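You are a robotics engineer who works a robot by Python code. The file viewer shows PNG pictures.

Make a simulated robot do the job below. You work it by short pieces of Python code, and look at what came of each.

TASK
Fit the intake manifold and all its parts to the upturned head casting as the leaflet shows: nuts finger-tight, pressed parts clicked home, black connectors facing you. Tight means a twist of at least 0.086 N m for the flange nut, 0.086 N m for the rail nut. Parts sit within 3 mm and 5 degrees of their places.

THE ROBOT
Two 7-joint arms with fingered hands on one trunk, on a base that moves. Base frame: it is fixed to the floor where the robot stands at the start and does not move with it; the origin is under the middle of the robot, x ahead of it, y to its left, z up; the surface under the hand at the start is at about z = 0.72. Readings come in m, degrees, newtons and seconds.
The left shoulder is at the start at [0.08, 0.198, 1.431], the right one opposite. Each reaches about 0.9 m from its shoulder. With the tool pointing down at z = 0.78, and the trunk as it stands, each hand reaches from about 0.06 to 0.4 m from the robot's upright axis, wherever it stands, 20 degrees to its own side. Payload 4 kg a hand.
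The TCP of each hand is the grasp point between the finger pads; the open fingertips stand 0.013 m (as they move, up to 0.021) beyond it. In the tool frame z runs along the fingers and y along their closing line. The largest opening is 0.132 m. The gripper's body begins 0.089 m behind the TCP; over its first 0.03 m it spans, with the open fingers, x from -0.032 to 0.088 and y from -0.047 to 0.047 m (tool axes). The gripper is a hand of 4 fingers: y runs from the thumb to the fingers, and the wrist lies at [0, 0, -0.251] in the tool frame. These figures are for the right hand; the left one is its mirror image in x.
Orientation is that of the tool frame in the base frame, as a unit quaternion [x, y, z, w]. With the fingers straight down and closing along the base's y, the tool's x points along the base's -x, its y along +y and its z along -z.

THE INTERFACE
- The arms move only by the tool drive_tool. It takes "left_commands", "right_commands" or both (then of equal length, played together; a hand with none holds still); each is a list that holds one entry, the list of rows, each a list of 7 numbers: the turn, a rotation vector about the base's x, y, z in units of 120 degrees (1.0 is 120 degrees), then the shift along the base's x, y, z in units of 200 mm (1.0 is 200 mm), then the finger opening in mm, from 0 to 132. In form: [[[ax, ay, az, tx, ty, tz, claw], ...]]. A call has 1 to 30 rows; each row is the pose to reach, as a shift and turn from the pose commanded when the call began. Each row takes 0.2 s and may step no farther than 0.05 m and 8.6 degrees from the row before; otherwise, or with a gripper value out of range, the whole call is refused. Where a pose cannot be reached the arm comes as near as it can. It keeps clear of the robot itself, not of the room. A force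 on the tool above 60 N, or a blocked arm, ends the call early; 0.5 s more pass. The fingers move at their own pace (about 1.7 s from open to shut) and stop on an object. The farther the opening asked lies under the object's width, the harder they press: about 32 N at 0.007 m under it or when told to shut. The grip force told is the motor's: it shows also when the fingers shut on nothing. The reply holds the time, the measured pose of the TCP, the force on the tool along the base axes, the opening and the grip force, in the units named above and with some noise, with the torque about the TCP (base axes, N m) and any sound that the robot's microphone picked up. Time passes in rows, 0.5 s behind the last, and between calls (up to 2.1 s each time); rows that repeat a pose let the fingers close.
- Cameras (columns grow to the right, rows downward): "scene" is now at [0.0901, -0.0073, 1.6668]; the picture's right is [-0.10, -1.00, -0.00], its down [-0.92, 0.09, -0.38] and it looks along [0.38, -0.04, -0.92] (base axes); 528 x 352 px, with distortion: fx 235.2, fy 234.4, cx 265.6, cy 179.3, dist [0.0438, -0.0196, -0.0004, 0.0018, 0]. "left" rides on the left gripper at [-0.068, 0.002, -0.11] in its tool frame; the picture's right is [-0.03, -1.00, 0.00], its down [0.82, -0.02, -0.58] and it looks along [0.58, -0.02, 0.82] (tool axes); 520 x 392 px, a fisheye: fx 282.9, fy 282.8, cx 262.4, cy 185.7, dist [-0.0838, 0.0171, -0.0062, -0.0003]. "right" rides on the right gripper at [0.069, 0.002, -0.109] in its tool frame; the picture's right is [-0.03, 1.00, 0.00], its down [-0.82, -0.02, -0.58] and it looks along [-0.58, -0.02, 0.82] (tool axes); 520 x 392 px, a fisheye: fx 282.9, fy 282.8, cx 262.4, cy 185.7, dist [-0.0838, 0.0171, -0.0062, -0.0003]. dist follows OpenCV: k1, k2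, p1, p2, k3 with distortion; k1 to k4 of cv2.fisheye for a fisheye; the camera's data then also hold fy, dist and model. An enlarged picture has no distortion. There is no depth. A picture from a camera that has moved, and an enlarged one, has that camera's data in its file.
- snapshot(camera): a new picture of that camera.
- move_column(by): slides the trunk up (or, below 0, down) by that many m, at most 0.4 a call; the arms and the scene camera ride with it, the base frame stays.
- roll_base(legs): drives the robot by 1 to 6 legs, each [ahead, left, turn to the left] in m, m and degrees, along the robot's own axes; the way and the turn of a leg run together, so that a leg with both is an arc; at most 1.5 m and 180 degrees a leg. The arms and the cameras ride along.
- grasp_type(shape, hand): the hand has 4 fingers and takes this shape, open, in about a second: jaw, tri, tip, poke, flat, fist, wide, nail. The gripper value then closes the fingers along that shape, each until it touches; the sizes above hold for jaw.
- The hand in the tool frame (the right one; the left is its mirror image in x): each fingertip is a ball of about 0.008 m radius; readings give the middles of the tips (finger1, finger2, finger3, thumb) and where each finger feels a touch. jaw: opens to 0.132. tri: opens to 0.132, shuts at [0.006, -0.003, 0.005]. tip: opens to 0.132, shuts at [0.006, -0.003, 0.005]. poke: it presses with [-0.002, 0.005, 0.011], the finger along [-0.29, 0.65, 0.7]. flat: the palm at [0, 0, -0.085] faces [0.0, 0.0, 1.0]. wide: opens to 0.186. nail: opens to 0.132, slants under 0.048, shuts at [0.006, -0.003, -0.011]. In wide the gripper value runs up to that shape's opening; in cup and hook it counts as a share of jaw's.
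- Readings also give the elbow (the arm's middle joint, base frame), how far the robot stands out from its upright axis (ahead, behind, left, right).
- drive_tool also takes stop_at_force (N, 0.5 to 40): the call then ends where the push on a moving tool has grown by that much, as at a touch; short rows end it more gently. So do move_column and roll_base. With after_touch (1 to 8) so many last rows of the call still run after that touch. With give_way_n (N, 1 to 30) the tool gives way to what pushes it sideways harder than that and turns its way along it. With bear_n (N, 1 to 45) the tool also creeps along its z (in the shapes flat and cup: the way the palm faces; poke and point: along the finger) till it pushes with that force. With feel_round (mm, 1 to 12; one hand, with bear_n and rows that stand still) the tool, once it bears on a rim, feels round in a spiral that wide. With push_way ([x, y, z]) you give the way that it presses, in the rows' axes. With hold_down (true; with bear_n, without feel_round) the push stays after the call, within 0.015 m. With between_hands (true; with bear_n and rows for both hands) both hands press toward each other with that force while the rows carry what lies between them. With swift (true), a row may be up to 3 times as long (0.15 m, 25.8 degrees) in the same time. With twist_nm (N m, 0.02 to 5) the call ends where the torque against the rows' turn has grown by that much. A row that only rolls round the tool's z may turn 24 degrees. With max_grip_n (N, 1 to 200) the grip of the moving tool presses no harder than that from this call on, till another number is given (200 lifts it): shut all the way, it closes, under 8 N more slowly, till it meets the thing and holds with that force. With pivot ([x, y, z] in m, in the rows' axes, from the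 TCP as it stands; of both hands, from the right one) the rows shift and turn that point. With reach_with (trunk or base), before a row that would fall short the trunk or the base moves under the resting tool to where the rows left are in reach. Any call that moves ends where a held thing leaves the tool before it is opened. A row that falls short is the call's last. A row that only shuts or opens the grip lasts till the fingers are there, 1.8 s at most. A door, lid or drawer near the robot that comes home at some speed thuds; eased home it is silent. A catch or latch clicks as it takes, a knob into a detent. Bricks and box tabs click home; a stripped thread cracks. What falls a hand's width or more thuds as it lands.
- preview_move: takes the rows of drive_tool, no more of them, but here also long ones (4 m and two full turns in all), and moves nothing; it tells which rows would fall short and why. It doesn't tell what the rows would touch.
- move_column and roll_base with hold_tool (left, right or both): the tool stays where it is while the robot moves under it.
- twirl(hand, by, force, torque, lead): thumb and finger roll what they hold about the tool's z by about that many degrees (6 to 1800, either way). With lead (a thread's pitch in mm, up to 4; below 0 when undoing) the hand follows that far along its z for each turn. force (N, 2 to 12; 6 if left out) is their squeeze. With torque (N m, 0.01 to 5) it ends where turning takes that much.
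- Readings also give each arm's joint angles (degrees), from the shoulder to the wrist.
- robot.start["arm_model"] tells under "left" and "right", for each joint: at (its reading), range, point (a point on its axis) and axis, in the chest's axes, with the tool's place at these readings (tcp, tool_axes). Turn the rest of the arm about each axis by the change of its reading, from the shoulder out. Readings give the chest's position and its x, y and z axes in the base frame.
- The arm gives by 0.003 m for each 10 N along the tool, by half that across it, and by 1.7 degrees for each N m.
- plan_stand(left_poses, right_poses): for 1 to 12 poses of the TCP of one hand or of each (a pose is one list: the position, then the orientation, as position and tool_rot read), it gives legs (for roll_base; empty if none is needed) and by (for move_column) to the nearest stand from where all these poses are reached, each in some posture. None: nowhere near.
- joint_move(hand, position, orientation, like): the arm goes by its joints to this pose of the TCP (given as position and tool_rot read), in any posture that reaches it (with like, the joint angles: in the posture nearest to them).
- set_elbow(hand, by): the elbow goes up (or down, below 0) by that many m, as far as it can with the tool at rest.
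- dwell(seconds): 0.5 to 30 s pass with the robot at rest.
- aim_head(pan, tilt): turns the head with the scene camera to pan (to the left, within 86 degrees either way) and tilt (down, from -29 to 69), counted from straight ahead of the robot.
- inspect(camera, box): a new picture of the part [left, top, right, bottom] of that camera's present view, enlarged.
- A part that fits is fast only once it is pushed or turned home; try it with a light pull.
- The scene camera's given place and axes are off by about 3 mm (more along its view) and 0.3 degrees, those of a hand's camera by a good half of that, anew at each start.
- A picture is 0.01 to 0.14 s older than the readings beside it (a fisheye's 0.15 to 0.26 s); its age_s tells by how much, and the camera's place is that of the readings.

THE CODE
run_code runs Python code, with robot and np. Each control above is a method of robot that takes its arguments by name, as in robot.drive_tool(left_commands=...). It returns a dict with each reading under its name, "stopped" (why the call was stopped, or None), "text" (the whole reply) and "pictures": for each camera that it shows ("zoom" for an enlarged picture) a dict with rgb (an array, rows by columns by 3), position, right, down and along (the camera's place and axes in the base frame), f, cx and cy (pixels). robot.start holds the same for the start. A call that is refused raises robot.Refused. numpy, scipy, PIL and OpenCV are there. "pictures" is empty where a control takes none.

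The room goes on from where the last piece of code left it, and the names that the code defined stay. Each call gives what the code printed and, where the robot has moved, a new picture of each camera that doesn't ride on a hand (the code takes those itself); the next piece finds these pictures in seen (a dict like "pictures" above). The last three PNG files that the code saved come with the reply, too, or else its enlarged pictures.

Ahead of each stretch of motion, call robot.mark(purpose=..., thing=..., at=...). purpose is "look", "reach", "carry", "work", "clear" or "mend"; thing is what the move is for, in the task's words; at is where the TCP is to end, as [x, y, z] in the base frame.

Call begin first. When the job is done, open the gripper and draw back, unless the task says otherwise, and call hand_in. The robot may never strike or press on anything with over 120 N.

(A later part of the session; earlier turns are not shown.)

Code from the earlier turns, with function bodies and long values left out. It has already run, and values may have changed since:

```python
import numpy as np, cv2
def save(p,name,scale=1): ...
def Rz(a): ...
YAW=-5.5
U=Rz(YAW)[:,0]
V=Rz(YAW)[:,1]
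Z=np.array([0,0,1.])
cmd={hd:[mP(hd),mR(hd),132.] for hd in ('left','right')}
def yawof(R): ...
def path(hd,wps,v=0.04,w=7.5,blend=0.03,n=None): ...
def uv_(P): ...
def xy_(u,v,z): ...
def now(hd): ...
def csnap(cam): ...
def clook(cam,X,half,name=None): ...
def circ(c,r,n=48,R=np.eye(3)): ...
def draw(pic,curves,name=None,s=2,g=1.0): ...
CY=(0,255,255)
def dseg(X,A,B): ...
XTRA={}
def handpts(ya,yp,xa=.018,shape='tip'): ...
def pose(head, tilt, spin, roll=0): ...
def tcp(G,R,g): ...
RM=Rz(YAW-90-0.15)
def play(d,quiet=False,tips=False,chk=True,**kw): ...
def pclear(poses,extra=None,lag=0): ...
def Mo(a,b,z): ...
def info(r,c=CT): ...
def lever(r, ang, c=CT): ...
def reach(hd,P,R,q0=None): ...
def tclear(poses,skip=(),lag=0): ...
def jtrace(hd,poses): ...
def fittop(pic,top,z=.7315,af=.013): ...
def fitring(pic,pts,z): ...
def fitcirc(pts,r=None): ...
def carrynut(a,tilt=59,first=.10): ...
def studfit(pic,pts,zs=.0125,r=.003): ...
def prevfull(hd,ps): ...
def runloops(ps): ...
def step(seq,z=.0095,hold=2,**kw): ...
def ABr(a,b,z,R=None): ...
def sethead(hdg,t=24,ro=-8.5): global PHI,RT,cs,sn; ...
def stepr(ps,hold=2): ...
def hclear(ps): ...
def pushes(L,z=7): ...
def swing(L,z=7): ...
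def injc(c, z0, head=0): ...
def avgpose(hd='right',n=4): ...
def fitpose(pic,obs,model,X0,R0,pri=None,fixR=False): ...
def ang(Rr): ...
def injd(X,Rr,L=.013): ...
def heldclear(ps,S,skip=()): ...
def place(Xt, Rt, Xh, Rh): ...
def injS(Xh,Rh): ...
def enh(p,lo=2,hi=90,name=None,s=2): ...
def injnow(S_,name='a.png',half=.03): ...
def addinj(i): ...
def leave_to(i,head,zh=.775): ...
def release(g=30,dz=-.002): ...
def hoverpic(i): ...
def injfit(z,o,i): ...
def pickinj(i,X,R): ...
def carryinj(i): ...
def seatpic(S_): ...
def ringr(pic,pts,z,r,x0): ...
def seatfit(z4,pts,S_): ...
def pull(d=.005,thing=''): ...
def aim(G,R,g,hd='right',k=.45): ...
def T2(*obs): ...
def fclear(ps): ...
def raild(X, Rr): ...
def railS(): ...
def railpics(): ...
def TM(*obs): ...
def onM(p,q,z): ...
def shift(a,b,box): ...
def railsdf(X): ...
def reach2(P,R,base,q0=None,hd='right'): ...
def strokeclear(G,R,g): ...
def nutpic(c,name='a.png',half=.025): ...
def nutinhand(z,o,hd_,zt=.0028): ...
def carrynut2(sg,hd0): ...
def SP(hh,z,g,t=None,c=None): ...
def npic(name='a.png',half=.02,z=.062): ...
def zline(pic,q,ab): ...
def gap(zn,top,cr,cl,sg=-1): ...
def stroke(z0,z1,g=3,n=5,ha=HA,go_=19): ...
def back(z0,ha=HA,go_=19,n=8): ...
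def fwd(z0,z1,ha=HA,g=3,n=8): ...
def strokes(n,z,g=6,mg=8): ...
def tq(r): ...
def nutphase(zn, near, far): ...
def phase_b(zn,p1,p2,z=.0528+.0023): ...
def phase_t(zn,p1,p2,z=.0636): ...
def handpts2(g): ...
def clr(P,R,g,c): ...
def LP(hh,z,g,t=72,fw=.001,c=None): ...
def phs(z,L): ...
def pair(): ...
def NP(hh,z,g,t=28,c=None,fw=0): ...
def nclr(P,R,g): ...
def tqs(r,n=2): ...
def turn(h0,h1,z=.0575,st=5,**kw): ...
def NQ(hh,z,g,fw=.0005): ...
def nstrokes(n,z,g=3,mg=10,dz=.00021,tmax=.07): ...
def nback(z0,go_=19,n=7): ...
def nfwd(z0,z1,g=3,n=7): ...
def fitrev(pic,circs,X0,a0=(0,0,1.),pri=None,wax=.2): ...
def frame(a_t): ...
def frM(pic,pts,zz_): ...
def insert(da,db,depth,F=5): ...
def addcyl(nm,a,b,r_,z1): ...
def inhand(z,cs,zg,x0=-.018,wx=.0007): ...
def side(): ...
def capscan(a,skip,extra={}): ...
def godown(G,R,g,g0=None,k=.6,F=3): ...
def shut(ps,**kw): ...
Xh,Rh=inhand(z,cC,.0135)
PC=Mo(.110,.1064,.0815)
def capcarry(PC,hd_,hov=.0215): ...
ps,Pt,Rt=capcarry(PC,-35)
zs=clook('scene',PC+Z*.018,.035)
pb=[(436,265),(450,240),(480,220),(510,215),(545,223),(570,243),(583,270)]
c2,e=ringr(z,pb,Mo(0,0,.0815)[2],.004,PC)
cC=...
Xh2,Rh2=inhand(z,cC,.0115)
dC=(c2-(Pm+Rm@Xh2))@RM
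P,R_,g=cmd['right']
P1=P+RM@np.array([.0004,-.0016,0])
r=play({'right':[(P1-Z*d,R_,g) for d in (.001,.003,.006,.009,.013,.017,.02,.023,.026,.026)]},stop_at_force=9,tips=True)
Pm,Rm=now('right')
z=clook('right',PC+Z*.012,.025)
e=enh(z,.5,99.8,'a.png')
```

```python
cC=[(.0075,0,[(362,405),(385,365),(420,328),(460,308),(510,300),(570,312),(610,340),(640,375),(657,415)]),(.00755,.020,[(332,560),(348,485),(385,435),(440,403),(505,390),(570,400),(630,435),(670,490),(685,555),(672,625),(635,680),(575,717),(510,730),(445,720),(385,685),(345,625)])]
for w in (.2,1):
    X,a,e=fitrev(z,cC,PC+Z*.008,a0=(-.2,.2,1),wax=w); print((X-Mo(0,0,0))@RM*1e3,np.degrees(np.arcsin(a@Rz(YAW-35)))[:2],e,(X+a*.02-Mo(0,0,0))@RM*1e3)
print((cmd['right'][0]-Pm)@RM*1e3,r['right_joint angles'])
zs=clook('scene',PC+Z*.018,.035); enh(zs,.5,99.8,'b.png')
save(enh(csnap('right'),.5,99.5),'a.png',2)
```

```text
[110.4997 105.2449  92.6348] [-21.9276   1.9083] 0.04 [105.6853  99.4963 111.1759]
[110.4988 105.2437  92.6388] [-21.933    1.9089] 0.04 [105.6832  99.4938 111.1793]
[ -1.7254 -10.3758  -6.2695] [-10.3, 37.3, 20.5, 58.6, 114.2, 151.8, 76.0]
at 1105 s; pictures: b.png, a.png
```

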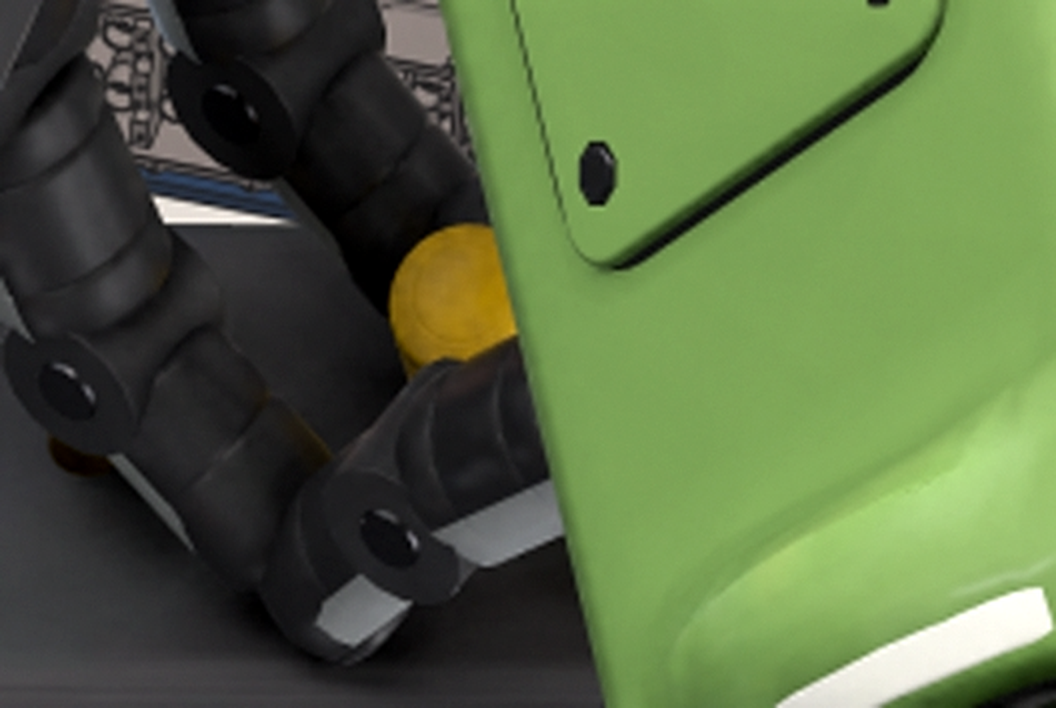

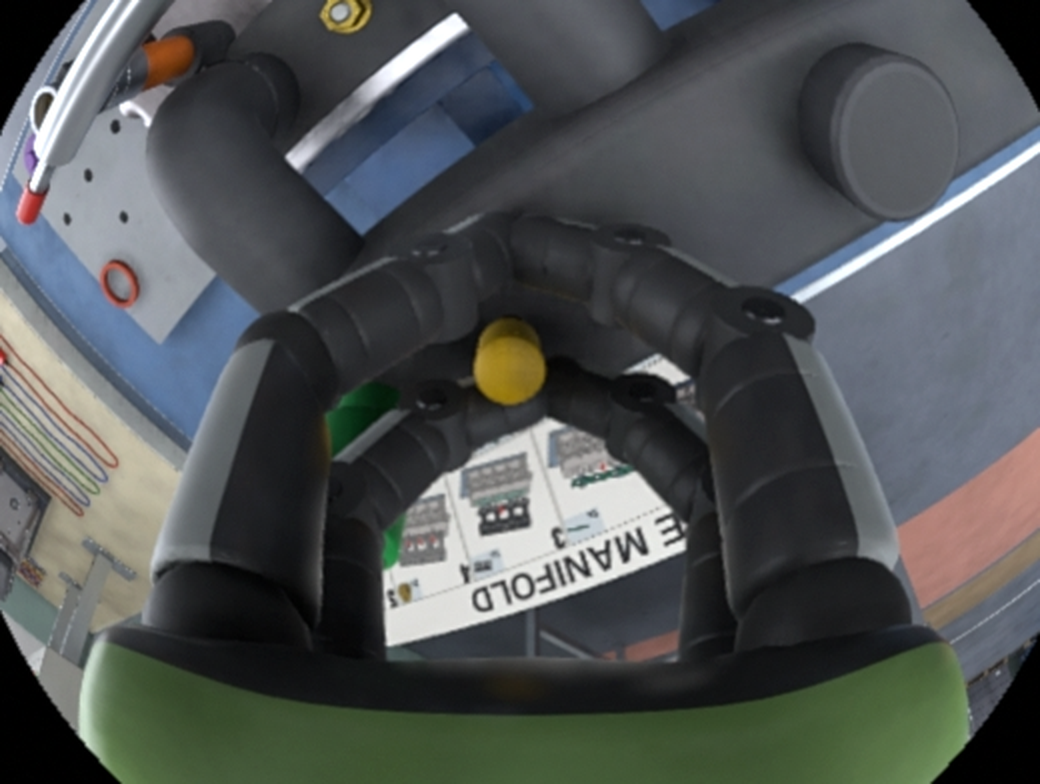

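```python
Pm,Rm=now('right'); fw=Rz(YAW-35)[:,0]; lf=Rz(YAW-35)[:,1]
X2={k:v for k,v in XTRA.items() if 'pin' not in k}
def gclr(P,R,g):
    yt=g/2000+.008; H=handpts(yt,yt,-.018); W=(H[:,:3]@R.T+P-Mo(0,0,0))@RM
    return {k:round(float((XTRA[k](W)-H[:,3]).min())*1e3,1) for k in ('greenb','pin1')}
for d,u,l in [(0,0,0),(.002,0,0),(.002,.003,0),(0,.006,0),(0,.012,0),(0,.02,0)]:
    print(d,u,[gclr(Pm+fw*d+Z*u+lf*l,Rm,g) for g in (0,22)])
print(r['right_fingertips'],r.get('right_touch'))
```

```text
0 0 [{'greenb': -0.7, 'pin1': 2.8}, {'greenb': -1.8, 'pin1': -3.3}]
0.002 0 [{'greenb': -2.5, 'pin1': 2.3}, {'greenb': -3.7, 'pin1': -4.4}]
0.002 0.003 [{'greenb': -1.3, 'pin1': 4.1}, {'greenb': -3.7, 'pin1': -2.9}]
0 0.006 [{'greenb': 0.8, 'pin1': 6.6}, {'greenb': -1.6, 'pin1': 0.1}]
0 0.012 [{'greenb': 2.5, 'pin1': 10.7}, {'greenb': -0.9, 'pin1': 3.3}]
0 0.02 [{'greenb': 4.7, 'pin1': 16.3}, {'greenb': 0.3, 'pin1': 9.9}]
[[0.0181, 0.0025, 0.0036], [-0.0173, 0.0103, 0.0022], [-0.0178, -0.0003, -0.0002], [0.0191, -0.0061, 0.0045]] None
at 1105 s; pictures: none, as the robot has not moved
```

```python
robot.mark(purpose='mend',thing='first yellow cap',at=(Pm+Z*.003).tolist())
P0,R0,g=cmd['right']; P1=Pm+fw*.0012+Z*.001+lf*.0015
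r=play({'right':[(P0+(P1-P0)*x,R0,0) for x in (.25,.5,.75,.92,1,1,1)]},tips=True); Pm,Rm=now('right'); print((Pm+Rm@Xh2-Mo(0,0,0))@RM*1e3,gclr(Pm,Rm,0))
z=clook('right',PC+Z*.015,.025); e=enh(z,.5,99.8,'a.png')
```

```text
R t1106.3 [ 0.6273 -0.2031  1.0416] uv [ 0.6439 -0.142 ] yaw -40.4 tilt [ 1.5 -1.6] F [-0.2, 0.7, 0.2] M [-0.04, 0.02, -0.02] op 0.0 gf 9.5
   tips [[0.018, 0.0019, 0.0034], [-0.0173, 0.0062, 0.0017], [-0.0172, -0.0028, 0.0006], [0.0194, -0.0053, 0.0043]]
   | right_mean force: [-0.21, 0.21, 0.38] | right_touch: [-, -, [-0.0251, -0.0391, -0.03], -] | stops so far: 1
[112.5511 120.0835  81.9941] {'greenb': -3.6, 'pin1': -0.5}
at 1106 s; pictures: scene, a.png
```

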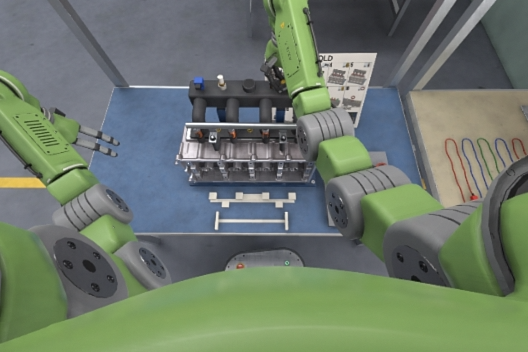

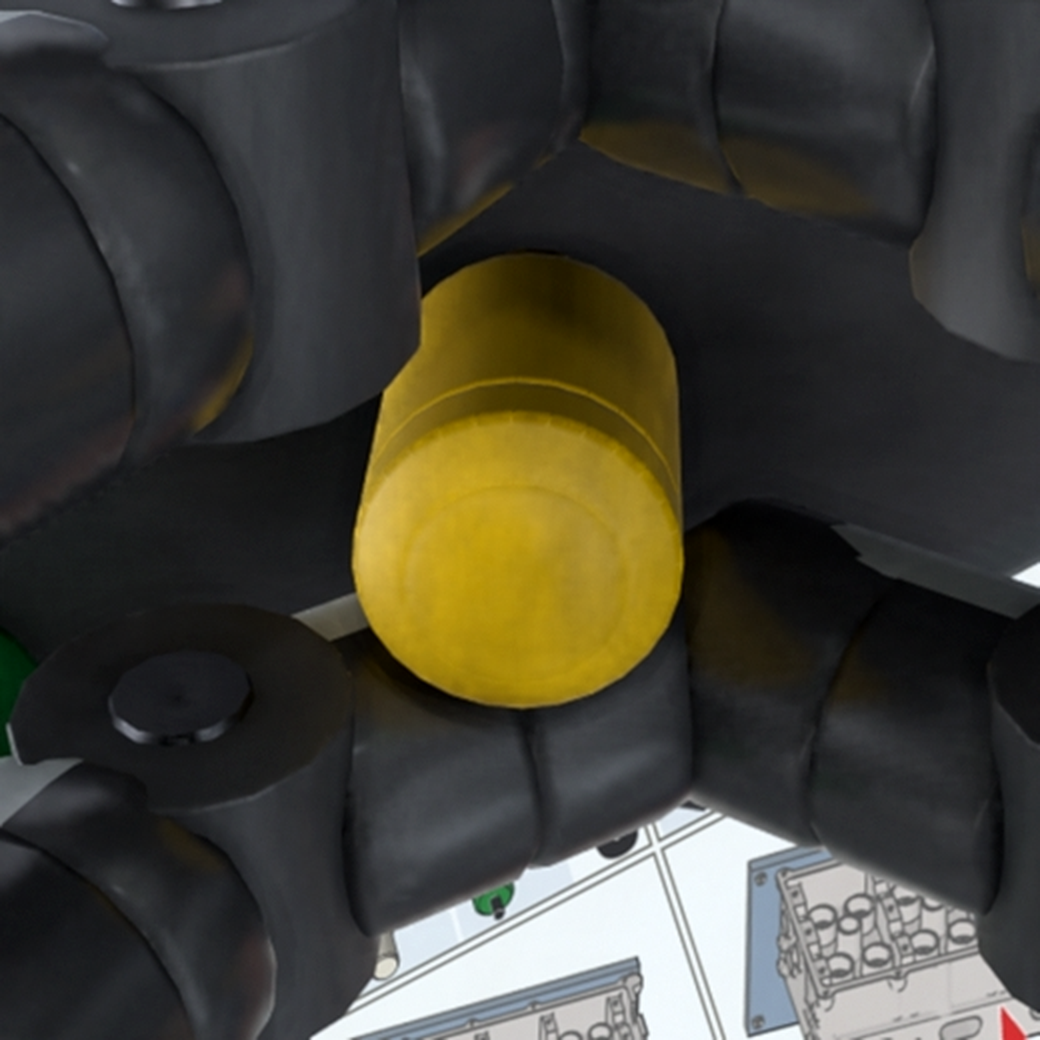

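```python
cC=[(.0075,0,[(420,298),(455,270),(495,255),(530,252),(575,259),(620,282),(655,315),(676,360)]),(.00755,.020,[(353,558),(368,492),(405,448),(455,419),(512,410),(575,420),(630,453),(668,503),(683,560),(668,622),(630,668),(575,698),(520,707),(460,697),(405,665),(367,615)])]
X,a,e=fitrev(z,cC,PC+Z*.008,a0=(-.1,.1,1),wax=1); print((X-Mo(0,0,0))@RM*1e3,np.degrees(np.arcsin(a@Rz(YAW-35)))[:2],e,(X+a*.02-Mo(0,0,0))@RM*1e3)
print(Rm.T@(X-Pm),Rm.T@(X+a*.02-Pm))
```

```text
[110.4861 106.408   88.4978] [-10.0675   0.437 ] 0.051 [108.3631 103.626  108.1892]
[-0.0062 -0.0067  0.009 ] [-0.0035 -0.0066 -0.0108]
at 1106 s; pictures: none, as the robot has not moved
```

```python
Xc,ac=X.copy(),a.copy()
def allclr(ps):
    out=[]
    for i,(P,R,g) in enumerate(ps):
        yt=g/2000+.008; H=handpts(yt,yt,-.018); H=np.vstack([H,[(x,s*(yt+.001),.0135,.002) for x in (-.018,.018) for s in (-1,1)]]); Ww=H[:,:3]@R.T+P; W=(Ww-Mo(0,0,0))@RM
        d={k:round(float((XTRA[k](W)-H[:,3]).min())*1e3,1) for k in ('greenb','pin1')}
        d['cap']=round(float((dseg(Ww,Xc+ac*.003,Xc+ac*.017)-.0078-H[:,3]).min())*1e3,1); out.append(d); print(i,g,d)
R0=cmd['right'][1]; P0=cmd['right'][0]; off=P0-Pm; print(off)
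Gc=Xc+ac*.0125; Pg=tcp(Gc,Rm,np.array([-.0183,-.0006,.0045]))
ps=[(Pm+Z*.006,Rm,0),(Pm+Z*.014,Rm,0),(Pm+Z*.023-fw*.002,Rm,0),(Pm+Z*.027-fw*.007-lf*.003,Rm,12),(Pg+Z*.023,Rm,22),(Pg+Z*.017,Rm,22),(Pg+Z*.009,Rm,22),(Pg+Z*.003,Rm,22),(Pg,Rm,22)]
allclr(ps)
```

```text
[-0.0027  0.0011  0.0022]
0 0 {'greenb': -1.2, 'pin1': 3.5, 'cap': -2.5}
1 0 {'greenb': 1.2, 'pin1': 9.2, 'cap': -1.1}
2 0 {'greenb': 5.5, 'pin1': 15.4, 'cap': 0.8}
3 12 {'greenb': 5.6, 'pin1': 16.9, 'cap': 3.8}
4 22 {'greenb': 10.1, 'pin1': 21.3, 'cap': 10.1}
5 22 {'greenb': 8.6, 'pin1': 17.4, 'cap': 6.3}
6 22 {'greenb': 8.0, 'pin1': 12.4, 'cap': 3.1}
7 22 {'greenb': 7.8, 'pin1': 9.6, 'cap': 2.6}
8 22 {'greenb': 7.5, 'pin1': 8.1, 'cap': 2.6}
at 1106 s; pictures: none, as the robot has not moved
```

```python
Pc0=cmd['right'][0]
r=play({'right':[(Pc0+Z*u+fw*f+lf*l,R0,0) for u,f,l in [(.002,.0006,.001),(.006,.001,.002),(.011,.001,.002),(.015,.001,.002),(.015,.001,.002)]]},tips=True); Pm,Rm=now('right')
z=clook('right',PC+Z*.018,.025); e=enh(z,.5,99.8,'a.png')
```

```text
R t1107.8 [ 0.6295 -0.2015  1.0593] uv [ 0.6459 -0.1402] yaw -40.3 tilt [ 1.5 -1.6] F [0.7, -0.4, 0.6] M [0.01, 0.01, -0.03] op 0.0 gf 10.3
   tips [[0.018, 0.0019, 0.0034], [-0.0173, 0.0062, 0.0017], [-0.0172, -0.0028, 0.0006], [0.0194, -0.0053, 0.0043]]
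   | stops so far: 1
at 1108 s; pictures: scene, a.png
```

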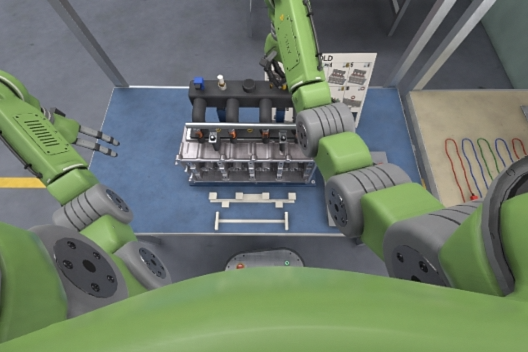

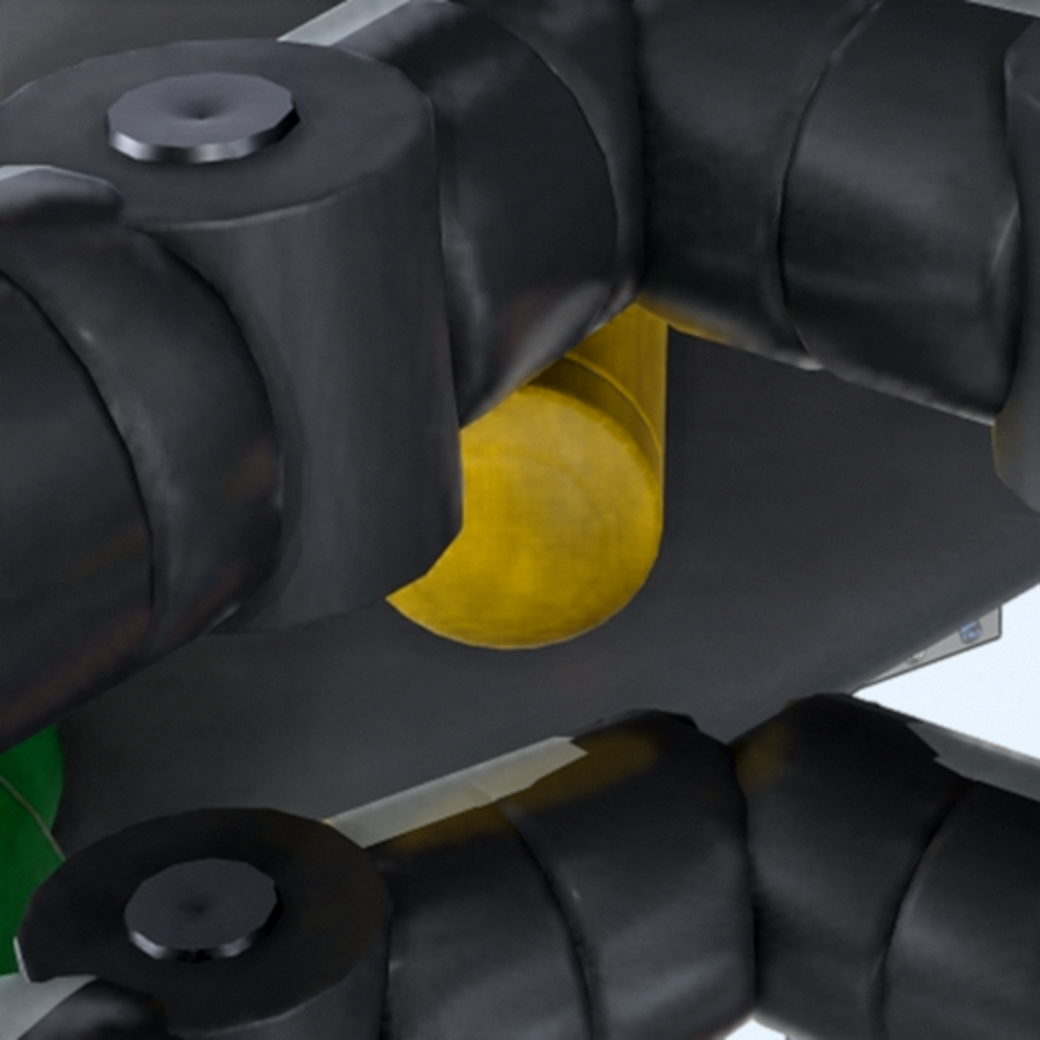

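```python
Pc1=cmd['right'][0]
Pg=tcp(Gc,R0,np.array([-.0183,-.0006,.0045]))
ps=[(Pc1+Z*.009-fw*.002,R0,0),(Pc1+Z*.014-fw*.008-lf*.004,R0,12),(Pg+Z*.026,R0,23),(Pg+Z*.021,R0,23),(Pg+Z*.018,R0,23),(Pg+Z*.018,R0,23),(Pg+Z*.018,R0,23)]
r=play({'right':ps},tips=True); Pm,Rm=now('right'); print((cmd['right'][0]-Pm)@Rz(YAW-35)*1e3)
z=clook('right',PC+Z*.018,.025); e=enh(z,.5,99.8,'a.png')
```

```text
R t1109.2 [ 0.6146 -0.1982  1.0666] uv [ 0.6308 -0.1383] yaw -40.3 tilt [ 1.4 -1.7] F [0.5, -0.4, -1.4] M [0.0, 0.0, -0.02] op 0.0224 gf 0.1
   tips [[0.0176, 0.0192, 0.0042], [-0.0184, 0.0193, 0.0052], [-0.018, -0.0191, 0.0054], [0.0181, -0.0189, 0.0051]]
   | right_mean force: [0.11, 0.24, -0.02] | stops so far: 1
[-1.2295 -1.4664  0.3442]
at 1109 s; pictures: scene, a.png
```

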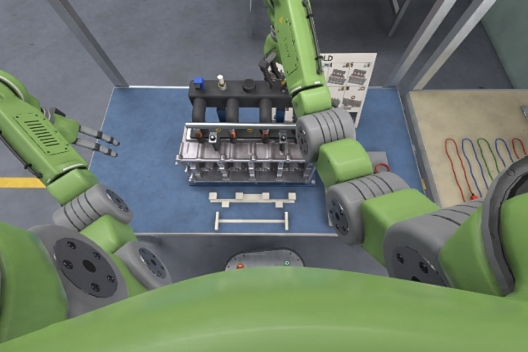

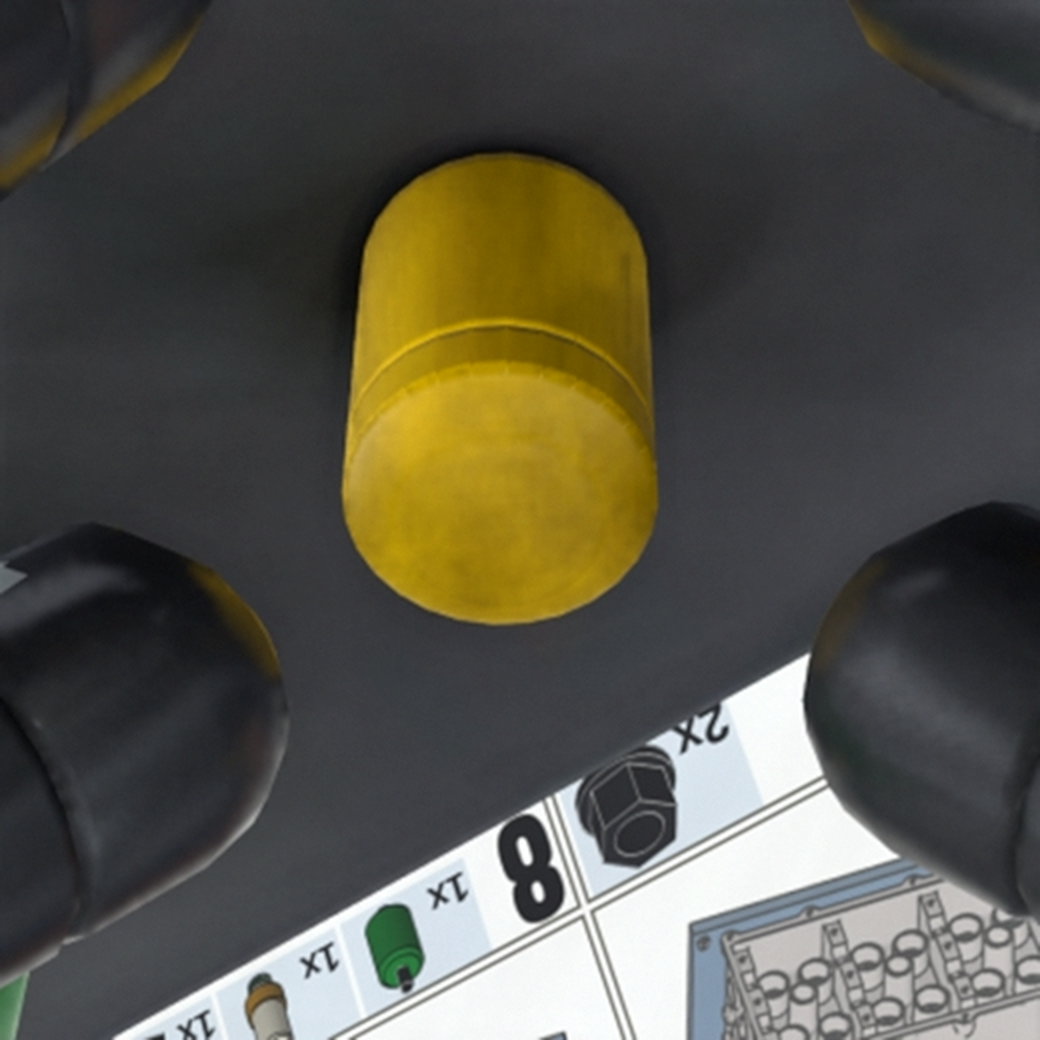

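```python
cC=[(.0075,0,[(362,262),(380,215),(420,176),(465,157),(510,152),(555,161),(600,185),(630,222),(646,262)]),(.00755,.020,[(342,492),(358,432),(395,392),(445,368),(500,360),(560,370),(610,395),(645,440),(658,495),(645,550),(605,595),(555,618),(500,625),(445,617),(395,592),(358,550)])]
X,a,e=fitrev(z,cC,PC+Z*.004,a0=(0,0,1),wax=1); print((X-Mo(0,0,0))@RM*1e3,np.degrees(np.arcsin(a@Rz(YAW-35)))[:2],e,(X+a*.02-Mo(0,0,0))@RM*1e3)
Gc=X+a*.013; d=Gc-(Pm+Rm@np.array([-.0183,-.0006,.0045])); print(d@Rz(YAW-35)*1e3)
P0=cmd['right'][0]; Pg=P0+d*[.7,.7,1]
r=play({'right':[(P0+(Pg-P0)*[min(1,x*2),min(1,x*2),x],R0,23) for x in (.25,.55,.85,1,1,1)]},tips=True); Pm,Rm=now('right')
z=clook('right',Gc,.025); e=enh(z,.5,99.8); draw(e,[(circ(Pm+Rm@np.array([-.0183,-.0006,.0045]),.0076),CY)],'a.png')
```

```text
[109.7018 103.51    85.4895] [-0.682   0.3716] 0.047 [109.4594 103.3888 105.4877]
[ -2.029   -2.5613 -19.9785]
R t1110.7 [ 0.6128 -0.1994  1.0453] uv [ 0.6291 -0.1397] yaw -40.3 tilt [ 1.6 -1.5] F [0.0, 0.3, 0.8] M [-0.01, -0.01, -0.03] op 0.0226 gf 0.1
   tips [[0.0176, 0.0192, 0.0042], [-0.0184, 0.0193, 0.0052], [-0.018, -0.0191, 0.0054], [0.0181, -0.0189, 0.0051]]
   | right_mean force: [0.28, 0.01, 0.0] | stops so far: 1
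at 1111 s; pictures: scene, a.png
```

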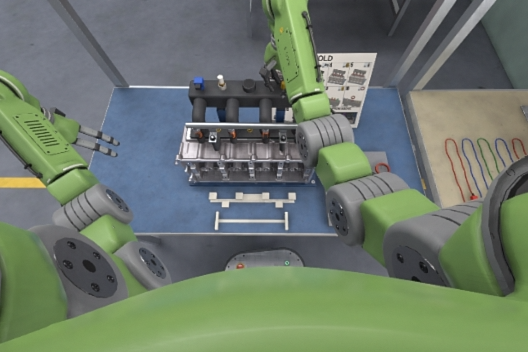

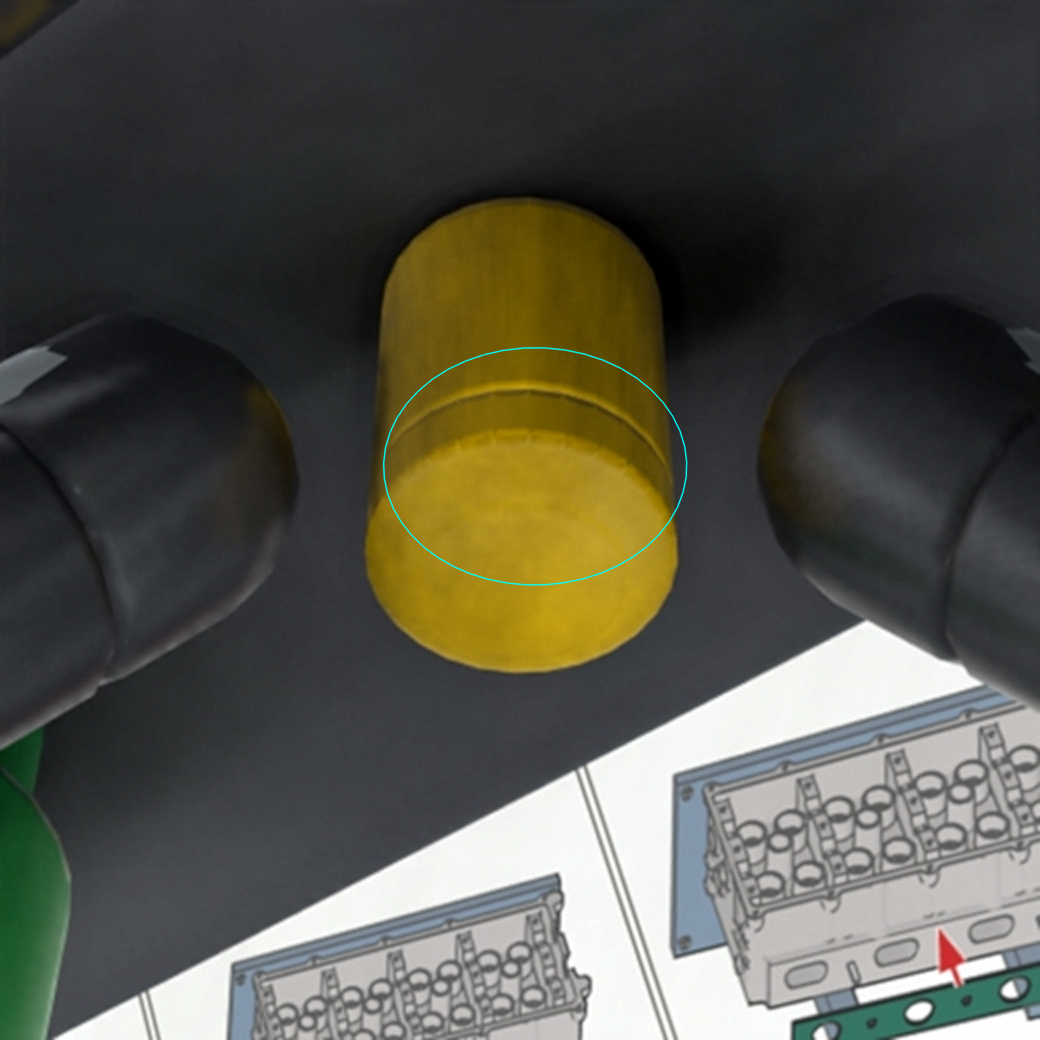

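```python
Pg=cmd['right'][0]+Z*.001-lf*.0002
r=shut([(Pg,R0,21),(Pg+Z*.0001,R0,19),(Pg,R0,0)],max_grip_n=10)
Pg=cmd['right'][0]; Pm0,_=now('right')
z=clook('right',Gc,.025); e=enh(z,.5,99.8,'b.png')
robot.mark(purpose='work',thing='first yellow cap',at=(Pg-Z*.004).tolist())
r=play({'right':[(Pg-Z*d,R0,0) for d in (.0015,.003,.0045,.006,.0075,.0075)]},tips=True,stop_at_force=7); Pm,Rm=now('right'); print(Pm-Pm0)
z=clook('right',Gc,.025); e=enh(z,.5,99.8,'a.png')
```

```text
R t1112.3 [ 0.6134 -0.1997  1.0464] uv [ 0.6297 -0.14  ] yaw -40.3 tilt [ 1.6 -1.6] F [0.4, 0.4, -0.3] M [-0.03, -0.01, -0.02] op 0.0029 gf 9.9
   tips [[0.0181, 0.0058, 0.0038], [-0.0189, 0.012, 0.0051], [-0.0181, -0.0128, 0.0054], [0.0193, -0.0058, 0.0036]]
   | right_touch: [-, [-0.019, 0.0068, 0.0035], [-0.0195, -0.007, 0.0039], -] | stops so far: 1
R t1113.8 [ 0.6121 -0.1994  1.0442] uv [ 0.6284 -0.1398] yaw -40.4 tilt [ 2.1 -1.7] F [-2.3, 1.3, 12.9] M [-0.17, -0.17, -0.07] op 0.0032 gf 10.1
   tips [[0.0179, 0.0016, 0.0025], [-0.0176, 0.0084, 0.0032], [-0.0185, -0.0099, 0.0028], [0.0193, -0.0061, 0.0053]]
   | stops so far: 1
[-0.0014  0.0004 -0.0022]
at 1114 s; pictures: scene, b.png, a.png
```

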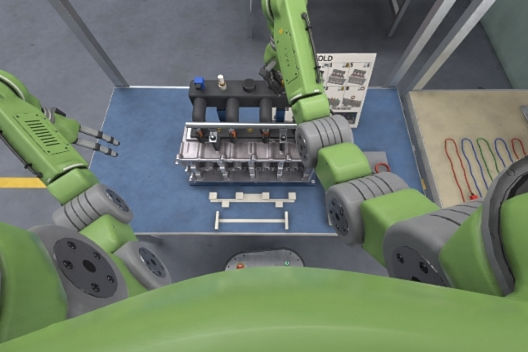

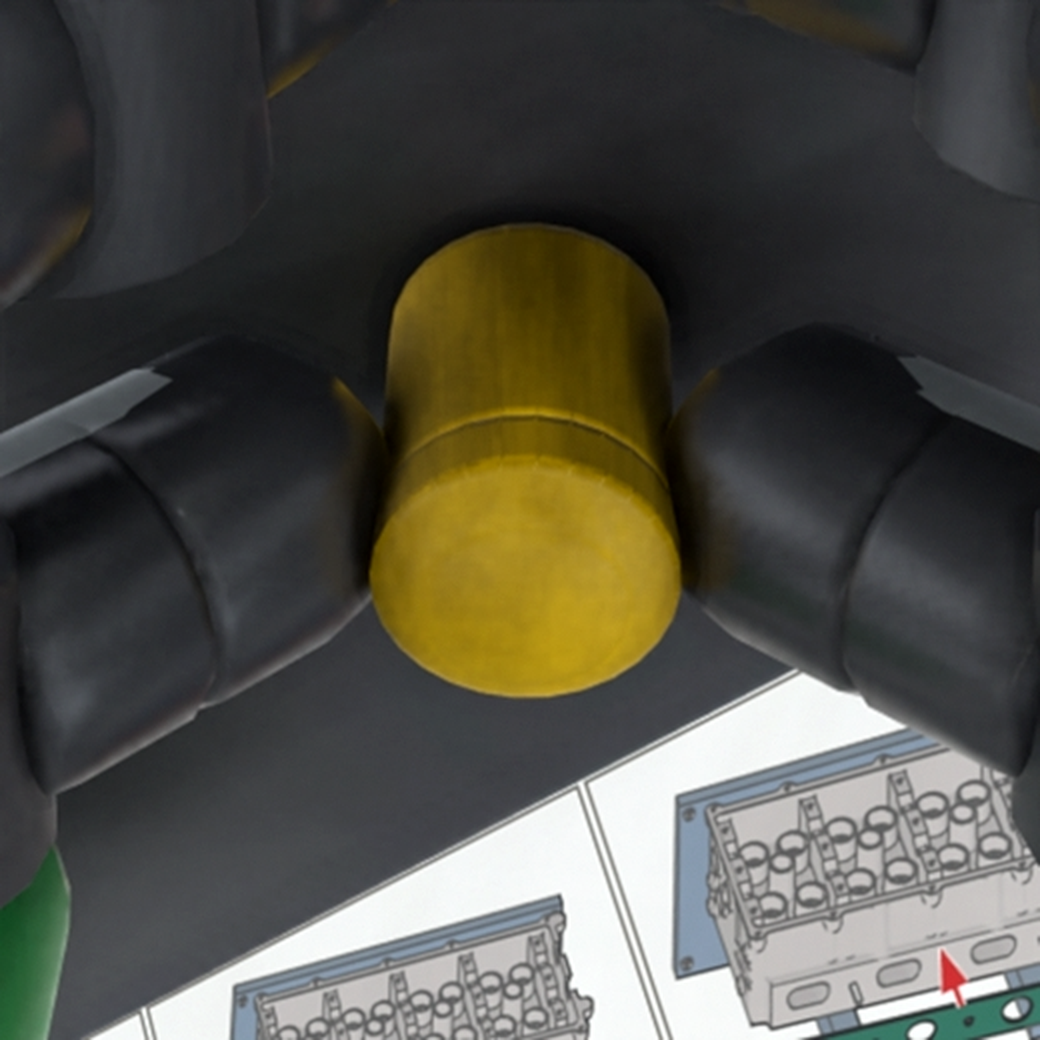

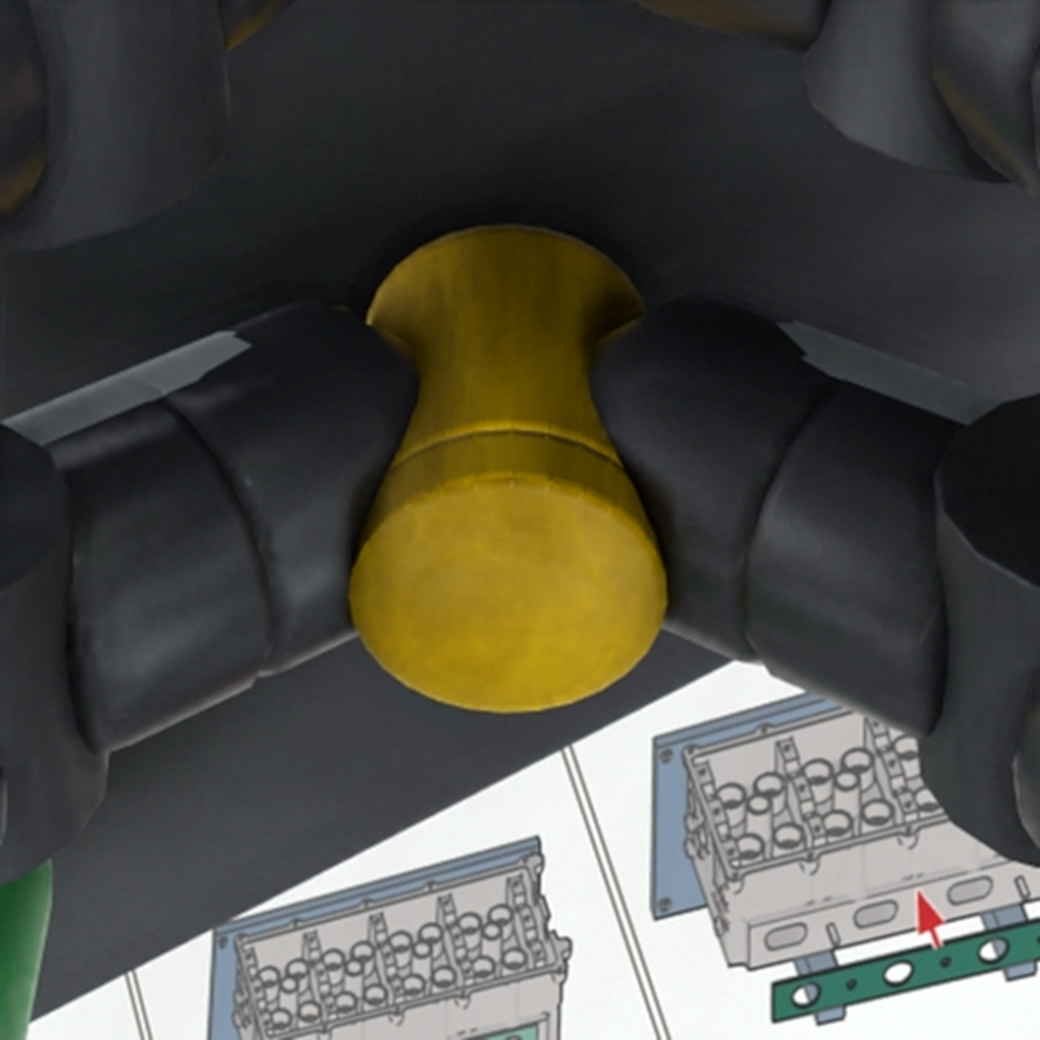

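```python
print(r['text'][-900:])
cC=[(.0075,0,[(368,318),(385,280),(420,248),(465,230),(510,224),(555,231),(595,250),(628,282),(642,315)]),(.00755,.020,[(350,590),(365,540),(400,503),(450,479),(510,471),(570,481),(620,508),(655,548),(667,597),(650,650),(610,688),(560,708),(510,713),(455,705),(400,680),(365,640)])]
X,a,e=fitrev(z,cC,PC+Z*.004,a0=(0,0,1),wax=1); print((X-Mo(0,0,0))@RM*1e3,np.degrees(np.arcsin(a@Rz(YAW-35)))[:2],e,(X+a*.02-Mo(0,0,0))@RM*1e3)
zs=clook('scene',PC+Z*.012,.035); enh(zs,.5,99.8,'b.png')
zp=clook('right',Mo(.09,.1064,.085),.04); enh(zp,.5,99,'a.png')
```

```text
[36.4, 6.9, 53.7, 52.1, 130.0, 139.6, -3.5]
left_elbow: [0.2114, 0.2145, 1.1676]
right_position: [0.6122, -0.1964, 1.0447]
right_tool_rot: [0.345, 0.938, -0.008, 0.023]
right_force: [-2.3, 1.3, 12.9]
right_moment: [-0.17, -0.17, -0.07]
right_opening: 0.0032
right_gripper_force: 10.1
right_shape: tip
right_fingertips: [[0.0179, 0.0016, 0.0025], [-0.0176, 0.0084, 0.0032], [-0.0185, -0.0099, 0.0028], [0.0193, -0.0061, 0.0053]]
right_joint angles: [-10.5, 34.9, 24.7, 56.6, 114.3, 152.0, 76.3]
right_elbow: [0.3177, -0.2426, 1.1914]
right joints allow a turn about the tool's z of: [100.0, -270.0]
trunk travel left (down, up): [-0.795, 0.045]
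robot x, y, heading: [-0.0185, -0.0914, 0.0]
stands out: [0.685, 0.275, 0.566, 0.275]
chest position: [-0.0164, -0.0899, 1.3858]
chest axes: [[1.0, -0.0018, -0.001], [0.0018, 1.0, -0.0016], [0.001, 0.0016, 1.0]]
head pan, tilt: [-5.4, 67.5]
stops so far: 1
[110.8424 103.581   87.7276] [-0.5277  0.2688] 0.088 [110.6602 103.4834 107.7265]
at 1117 s; pictures: b.png, a.png
```

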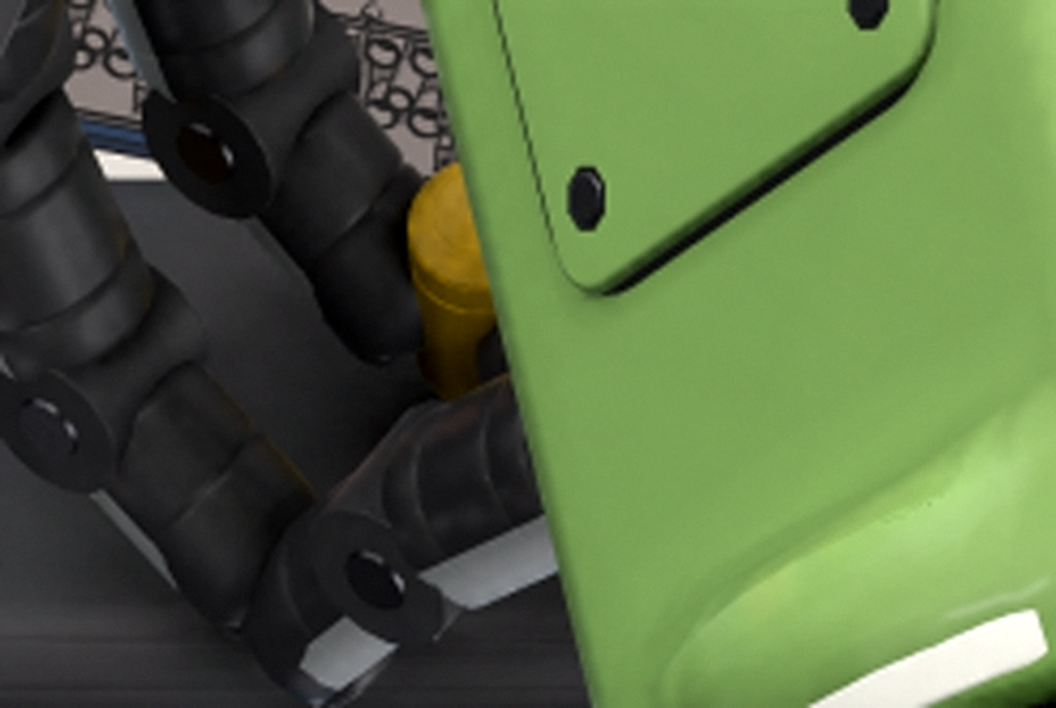

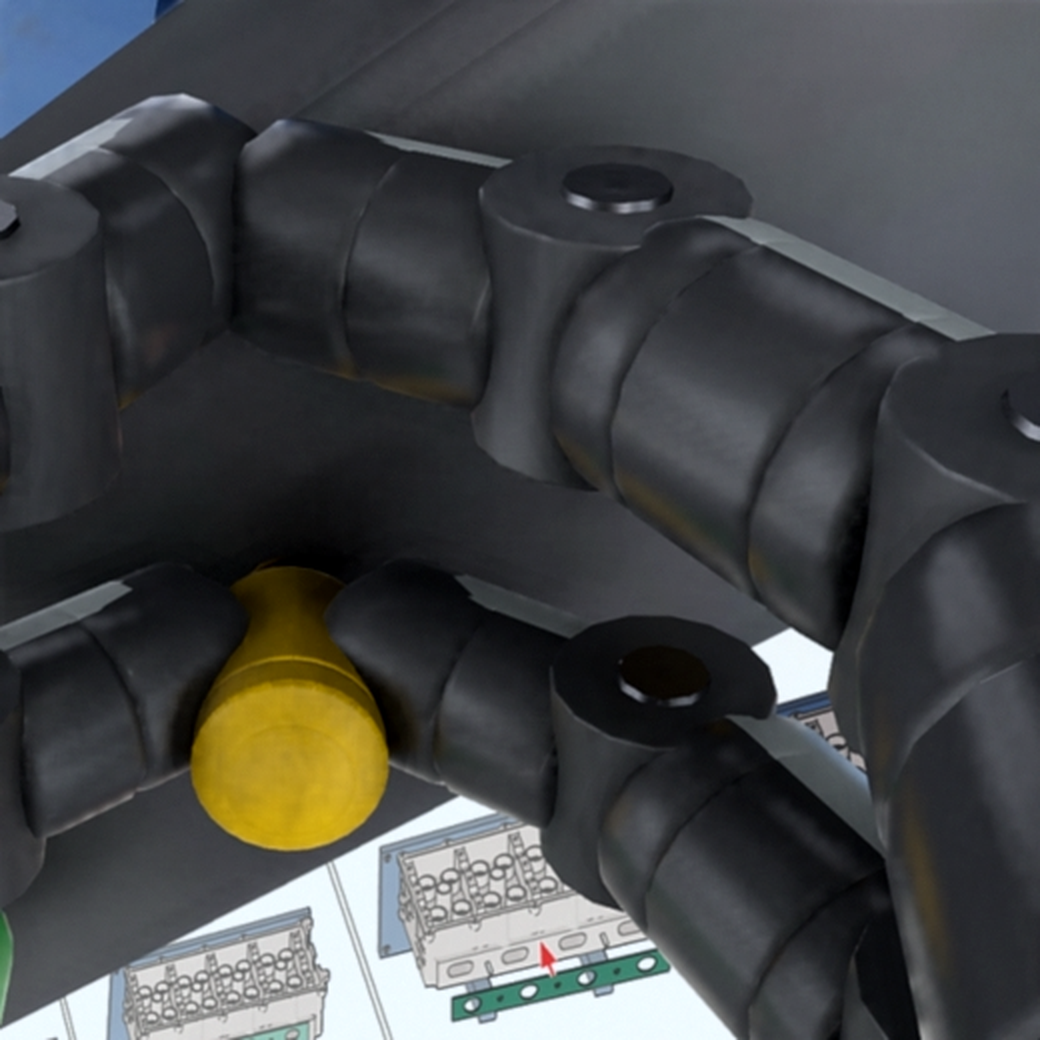

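```python
robot.mark(purpose='mend',thing='first yellow cap',at=(Pg+Z*.02).tolist())
P0=cmd['right'][0]
r=play({'right':[(P0+Z*.003,R0,0),(P0+Z*.0052,R0,0),(P0+Z*.0055,R0,22),(P0+Z*.0056,R0,22),(P0+Z*.0056,R0,22)]},tips=True); Pm,Rm=now('right')
z=clook('right',Gc,.025); e=enh(z,.5,99.8); draw(e,[(circ(Pm+Rm@np.array([-.0183,-.0006,.0045]),.0076),CY)],'a.png')
```

```text
R t1119.3 [ 0.6129 -0.2001  1.0454] uv [ 0.6293 -0.1405] yaw -40.3 tilt [ 1.7 -1.6] F [-0.3, -0.1, -1.0] M [0.0, 0.0, -0.01] op 0.0236 gf 0.0
   tips [[0.0181, 0.0189, 0.0044], [-0.0187, 0.0194, 0.0044], [-0.0174, -0.0197, 0.0059], [0.0176, -0.019, 0.0048]]
   | stops so far: 1
at 1119 s; pictures: scene, a.png
```

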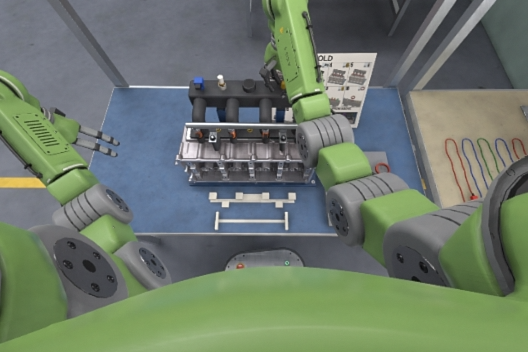

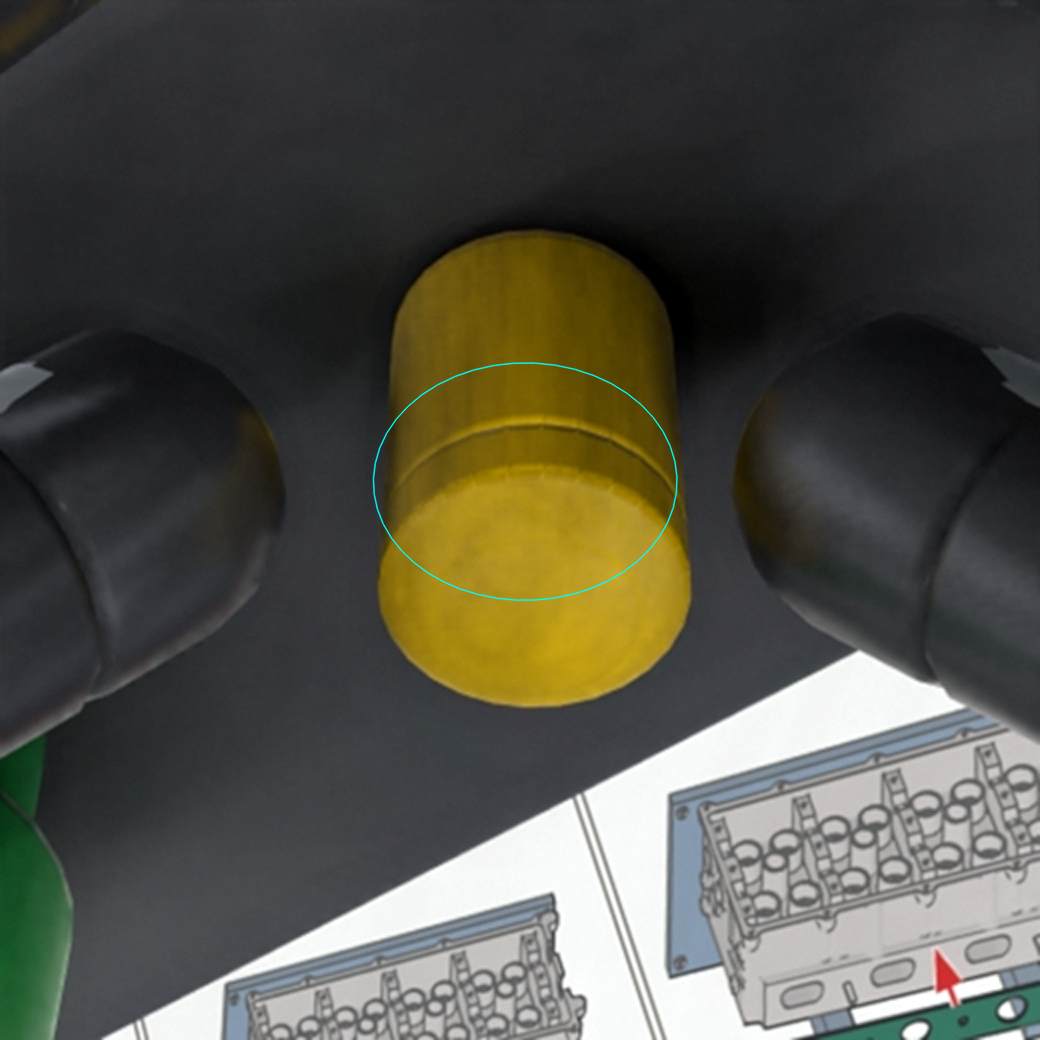

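```python
P0=cmd['right'][0]+lf*.001
r=shut([(P0+Z*.007,R0,22),(P0+Z*.016,R0,22),(P0+Z*.023,R0,22),(P0+Z*.0235,R0,10),(P0+Z*.023,R0,0),(P0+Z*.0225,R0,0),(P0+Z*.022,R0,0),(P0+Z*.022,R0,0)],max_grip_n=9); Pm,Rm=now('right')
z=clook('right',Gc+Z*.01,.025); e=enh(z,.5,99.8); draw(e,[(circ(np.r_[(Pm+Rm@np.array([-.018,-.0006,.013]))[:2],Mo(0,0,.105)[2]],.0076),CY)],'a.png')
```

```text
R t1122.4 [ 0.6141 -0.1987  1.0692] uv [ 0.6303 -0.139 ] yaw -40.3 tilt [ 1.6 -1.6] F [-0.6, -0.1, 0.4] M [0.0, 0.03, 0.02] op 0.0 gf 9.2
   tips [[0.0181, 0.0065, 0.0048], [-0.0179, 0.0054, 0.0047], [-0.0182, -0.0046, 0.0047], [0.0181, -0.0048, 0.0047]]
   | stops so far: 1
at 1122 s; pictures: scene, a.png
```

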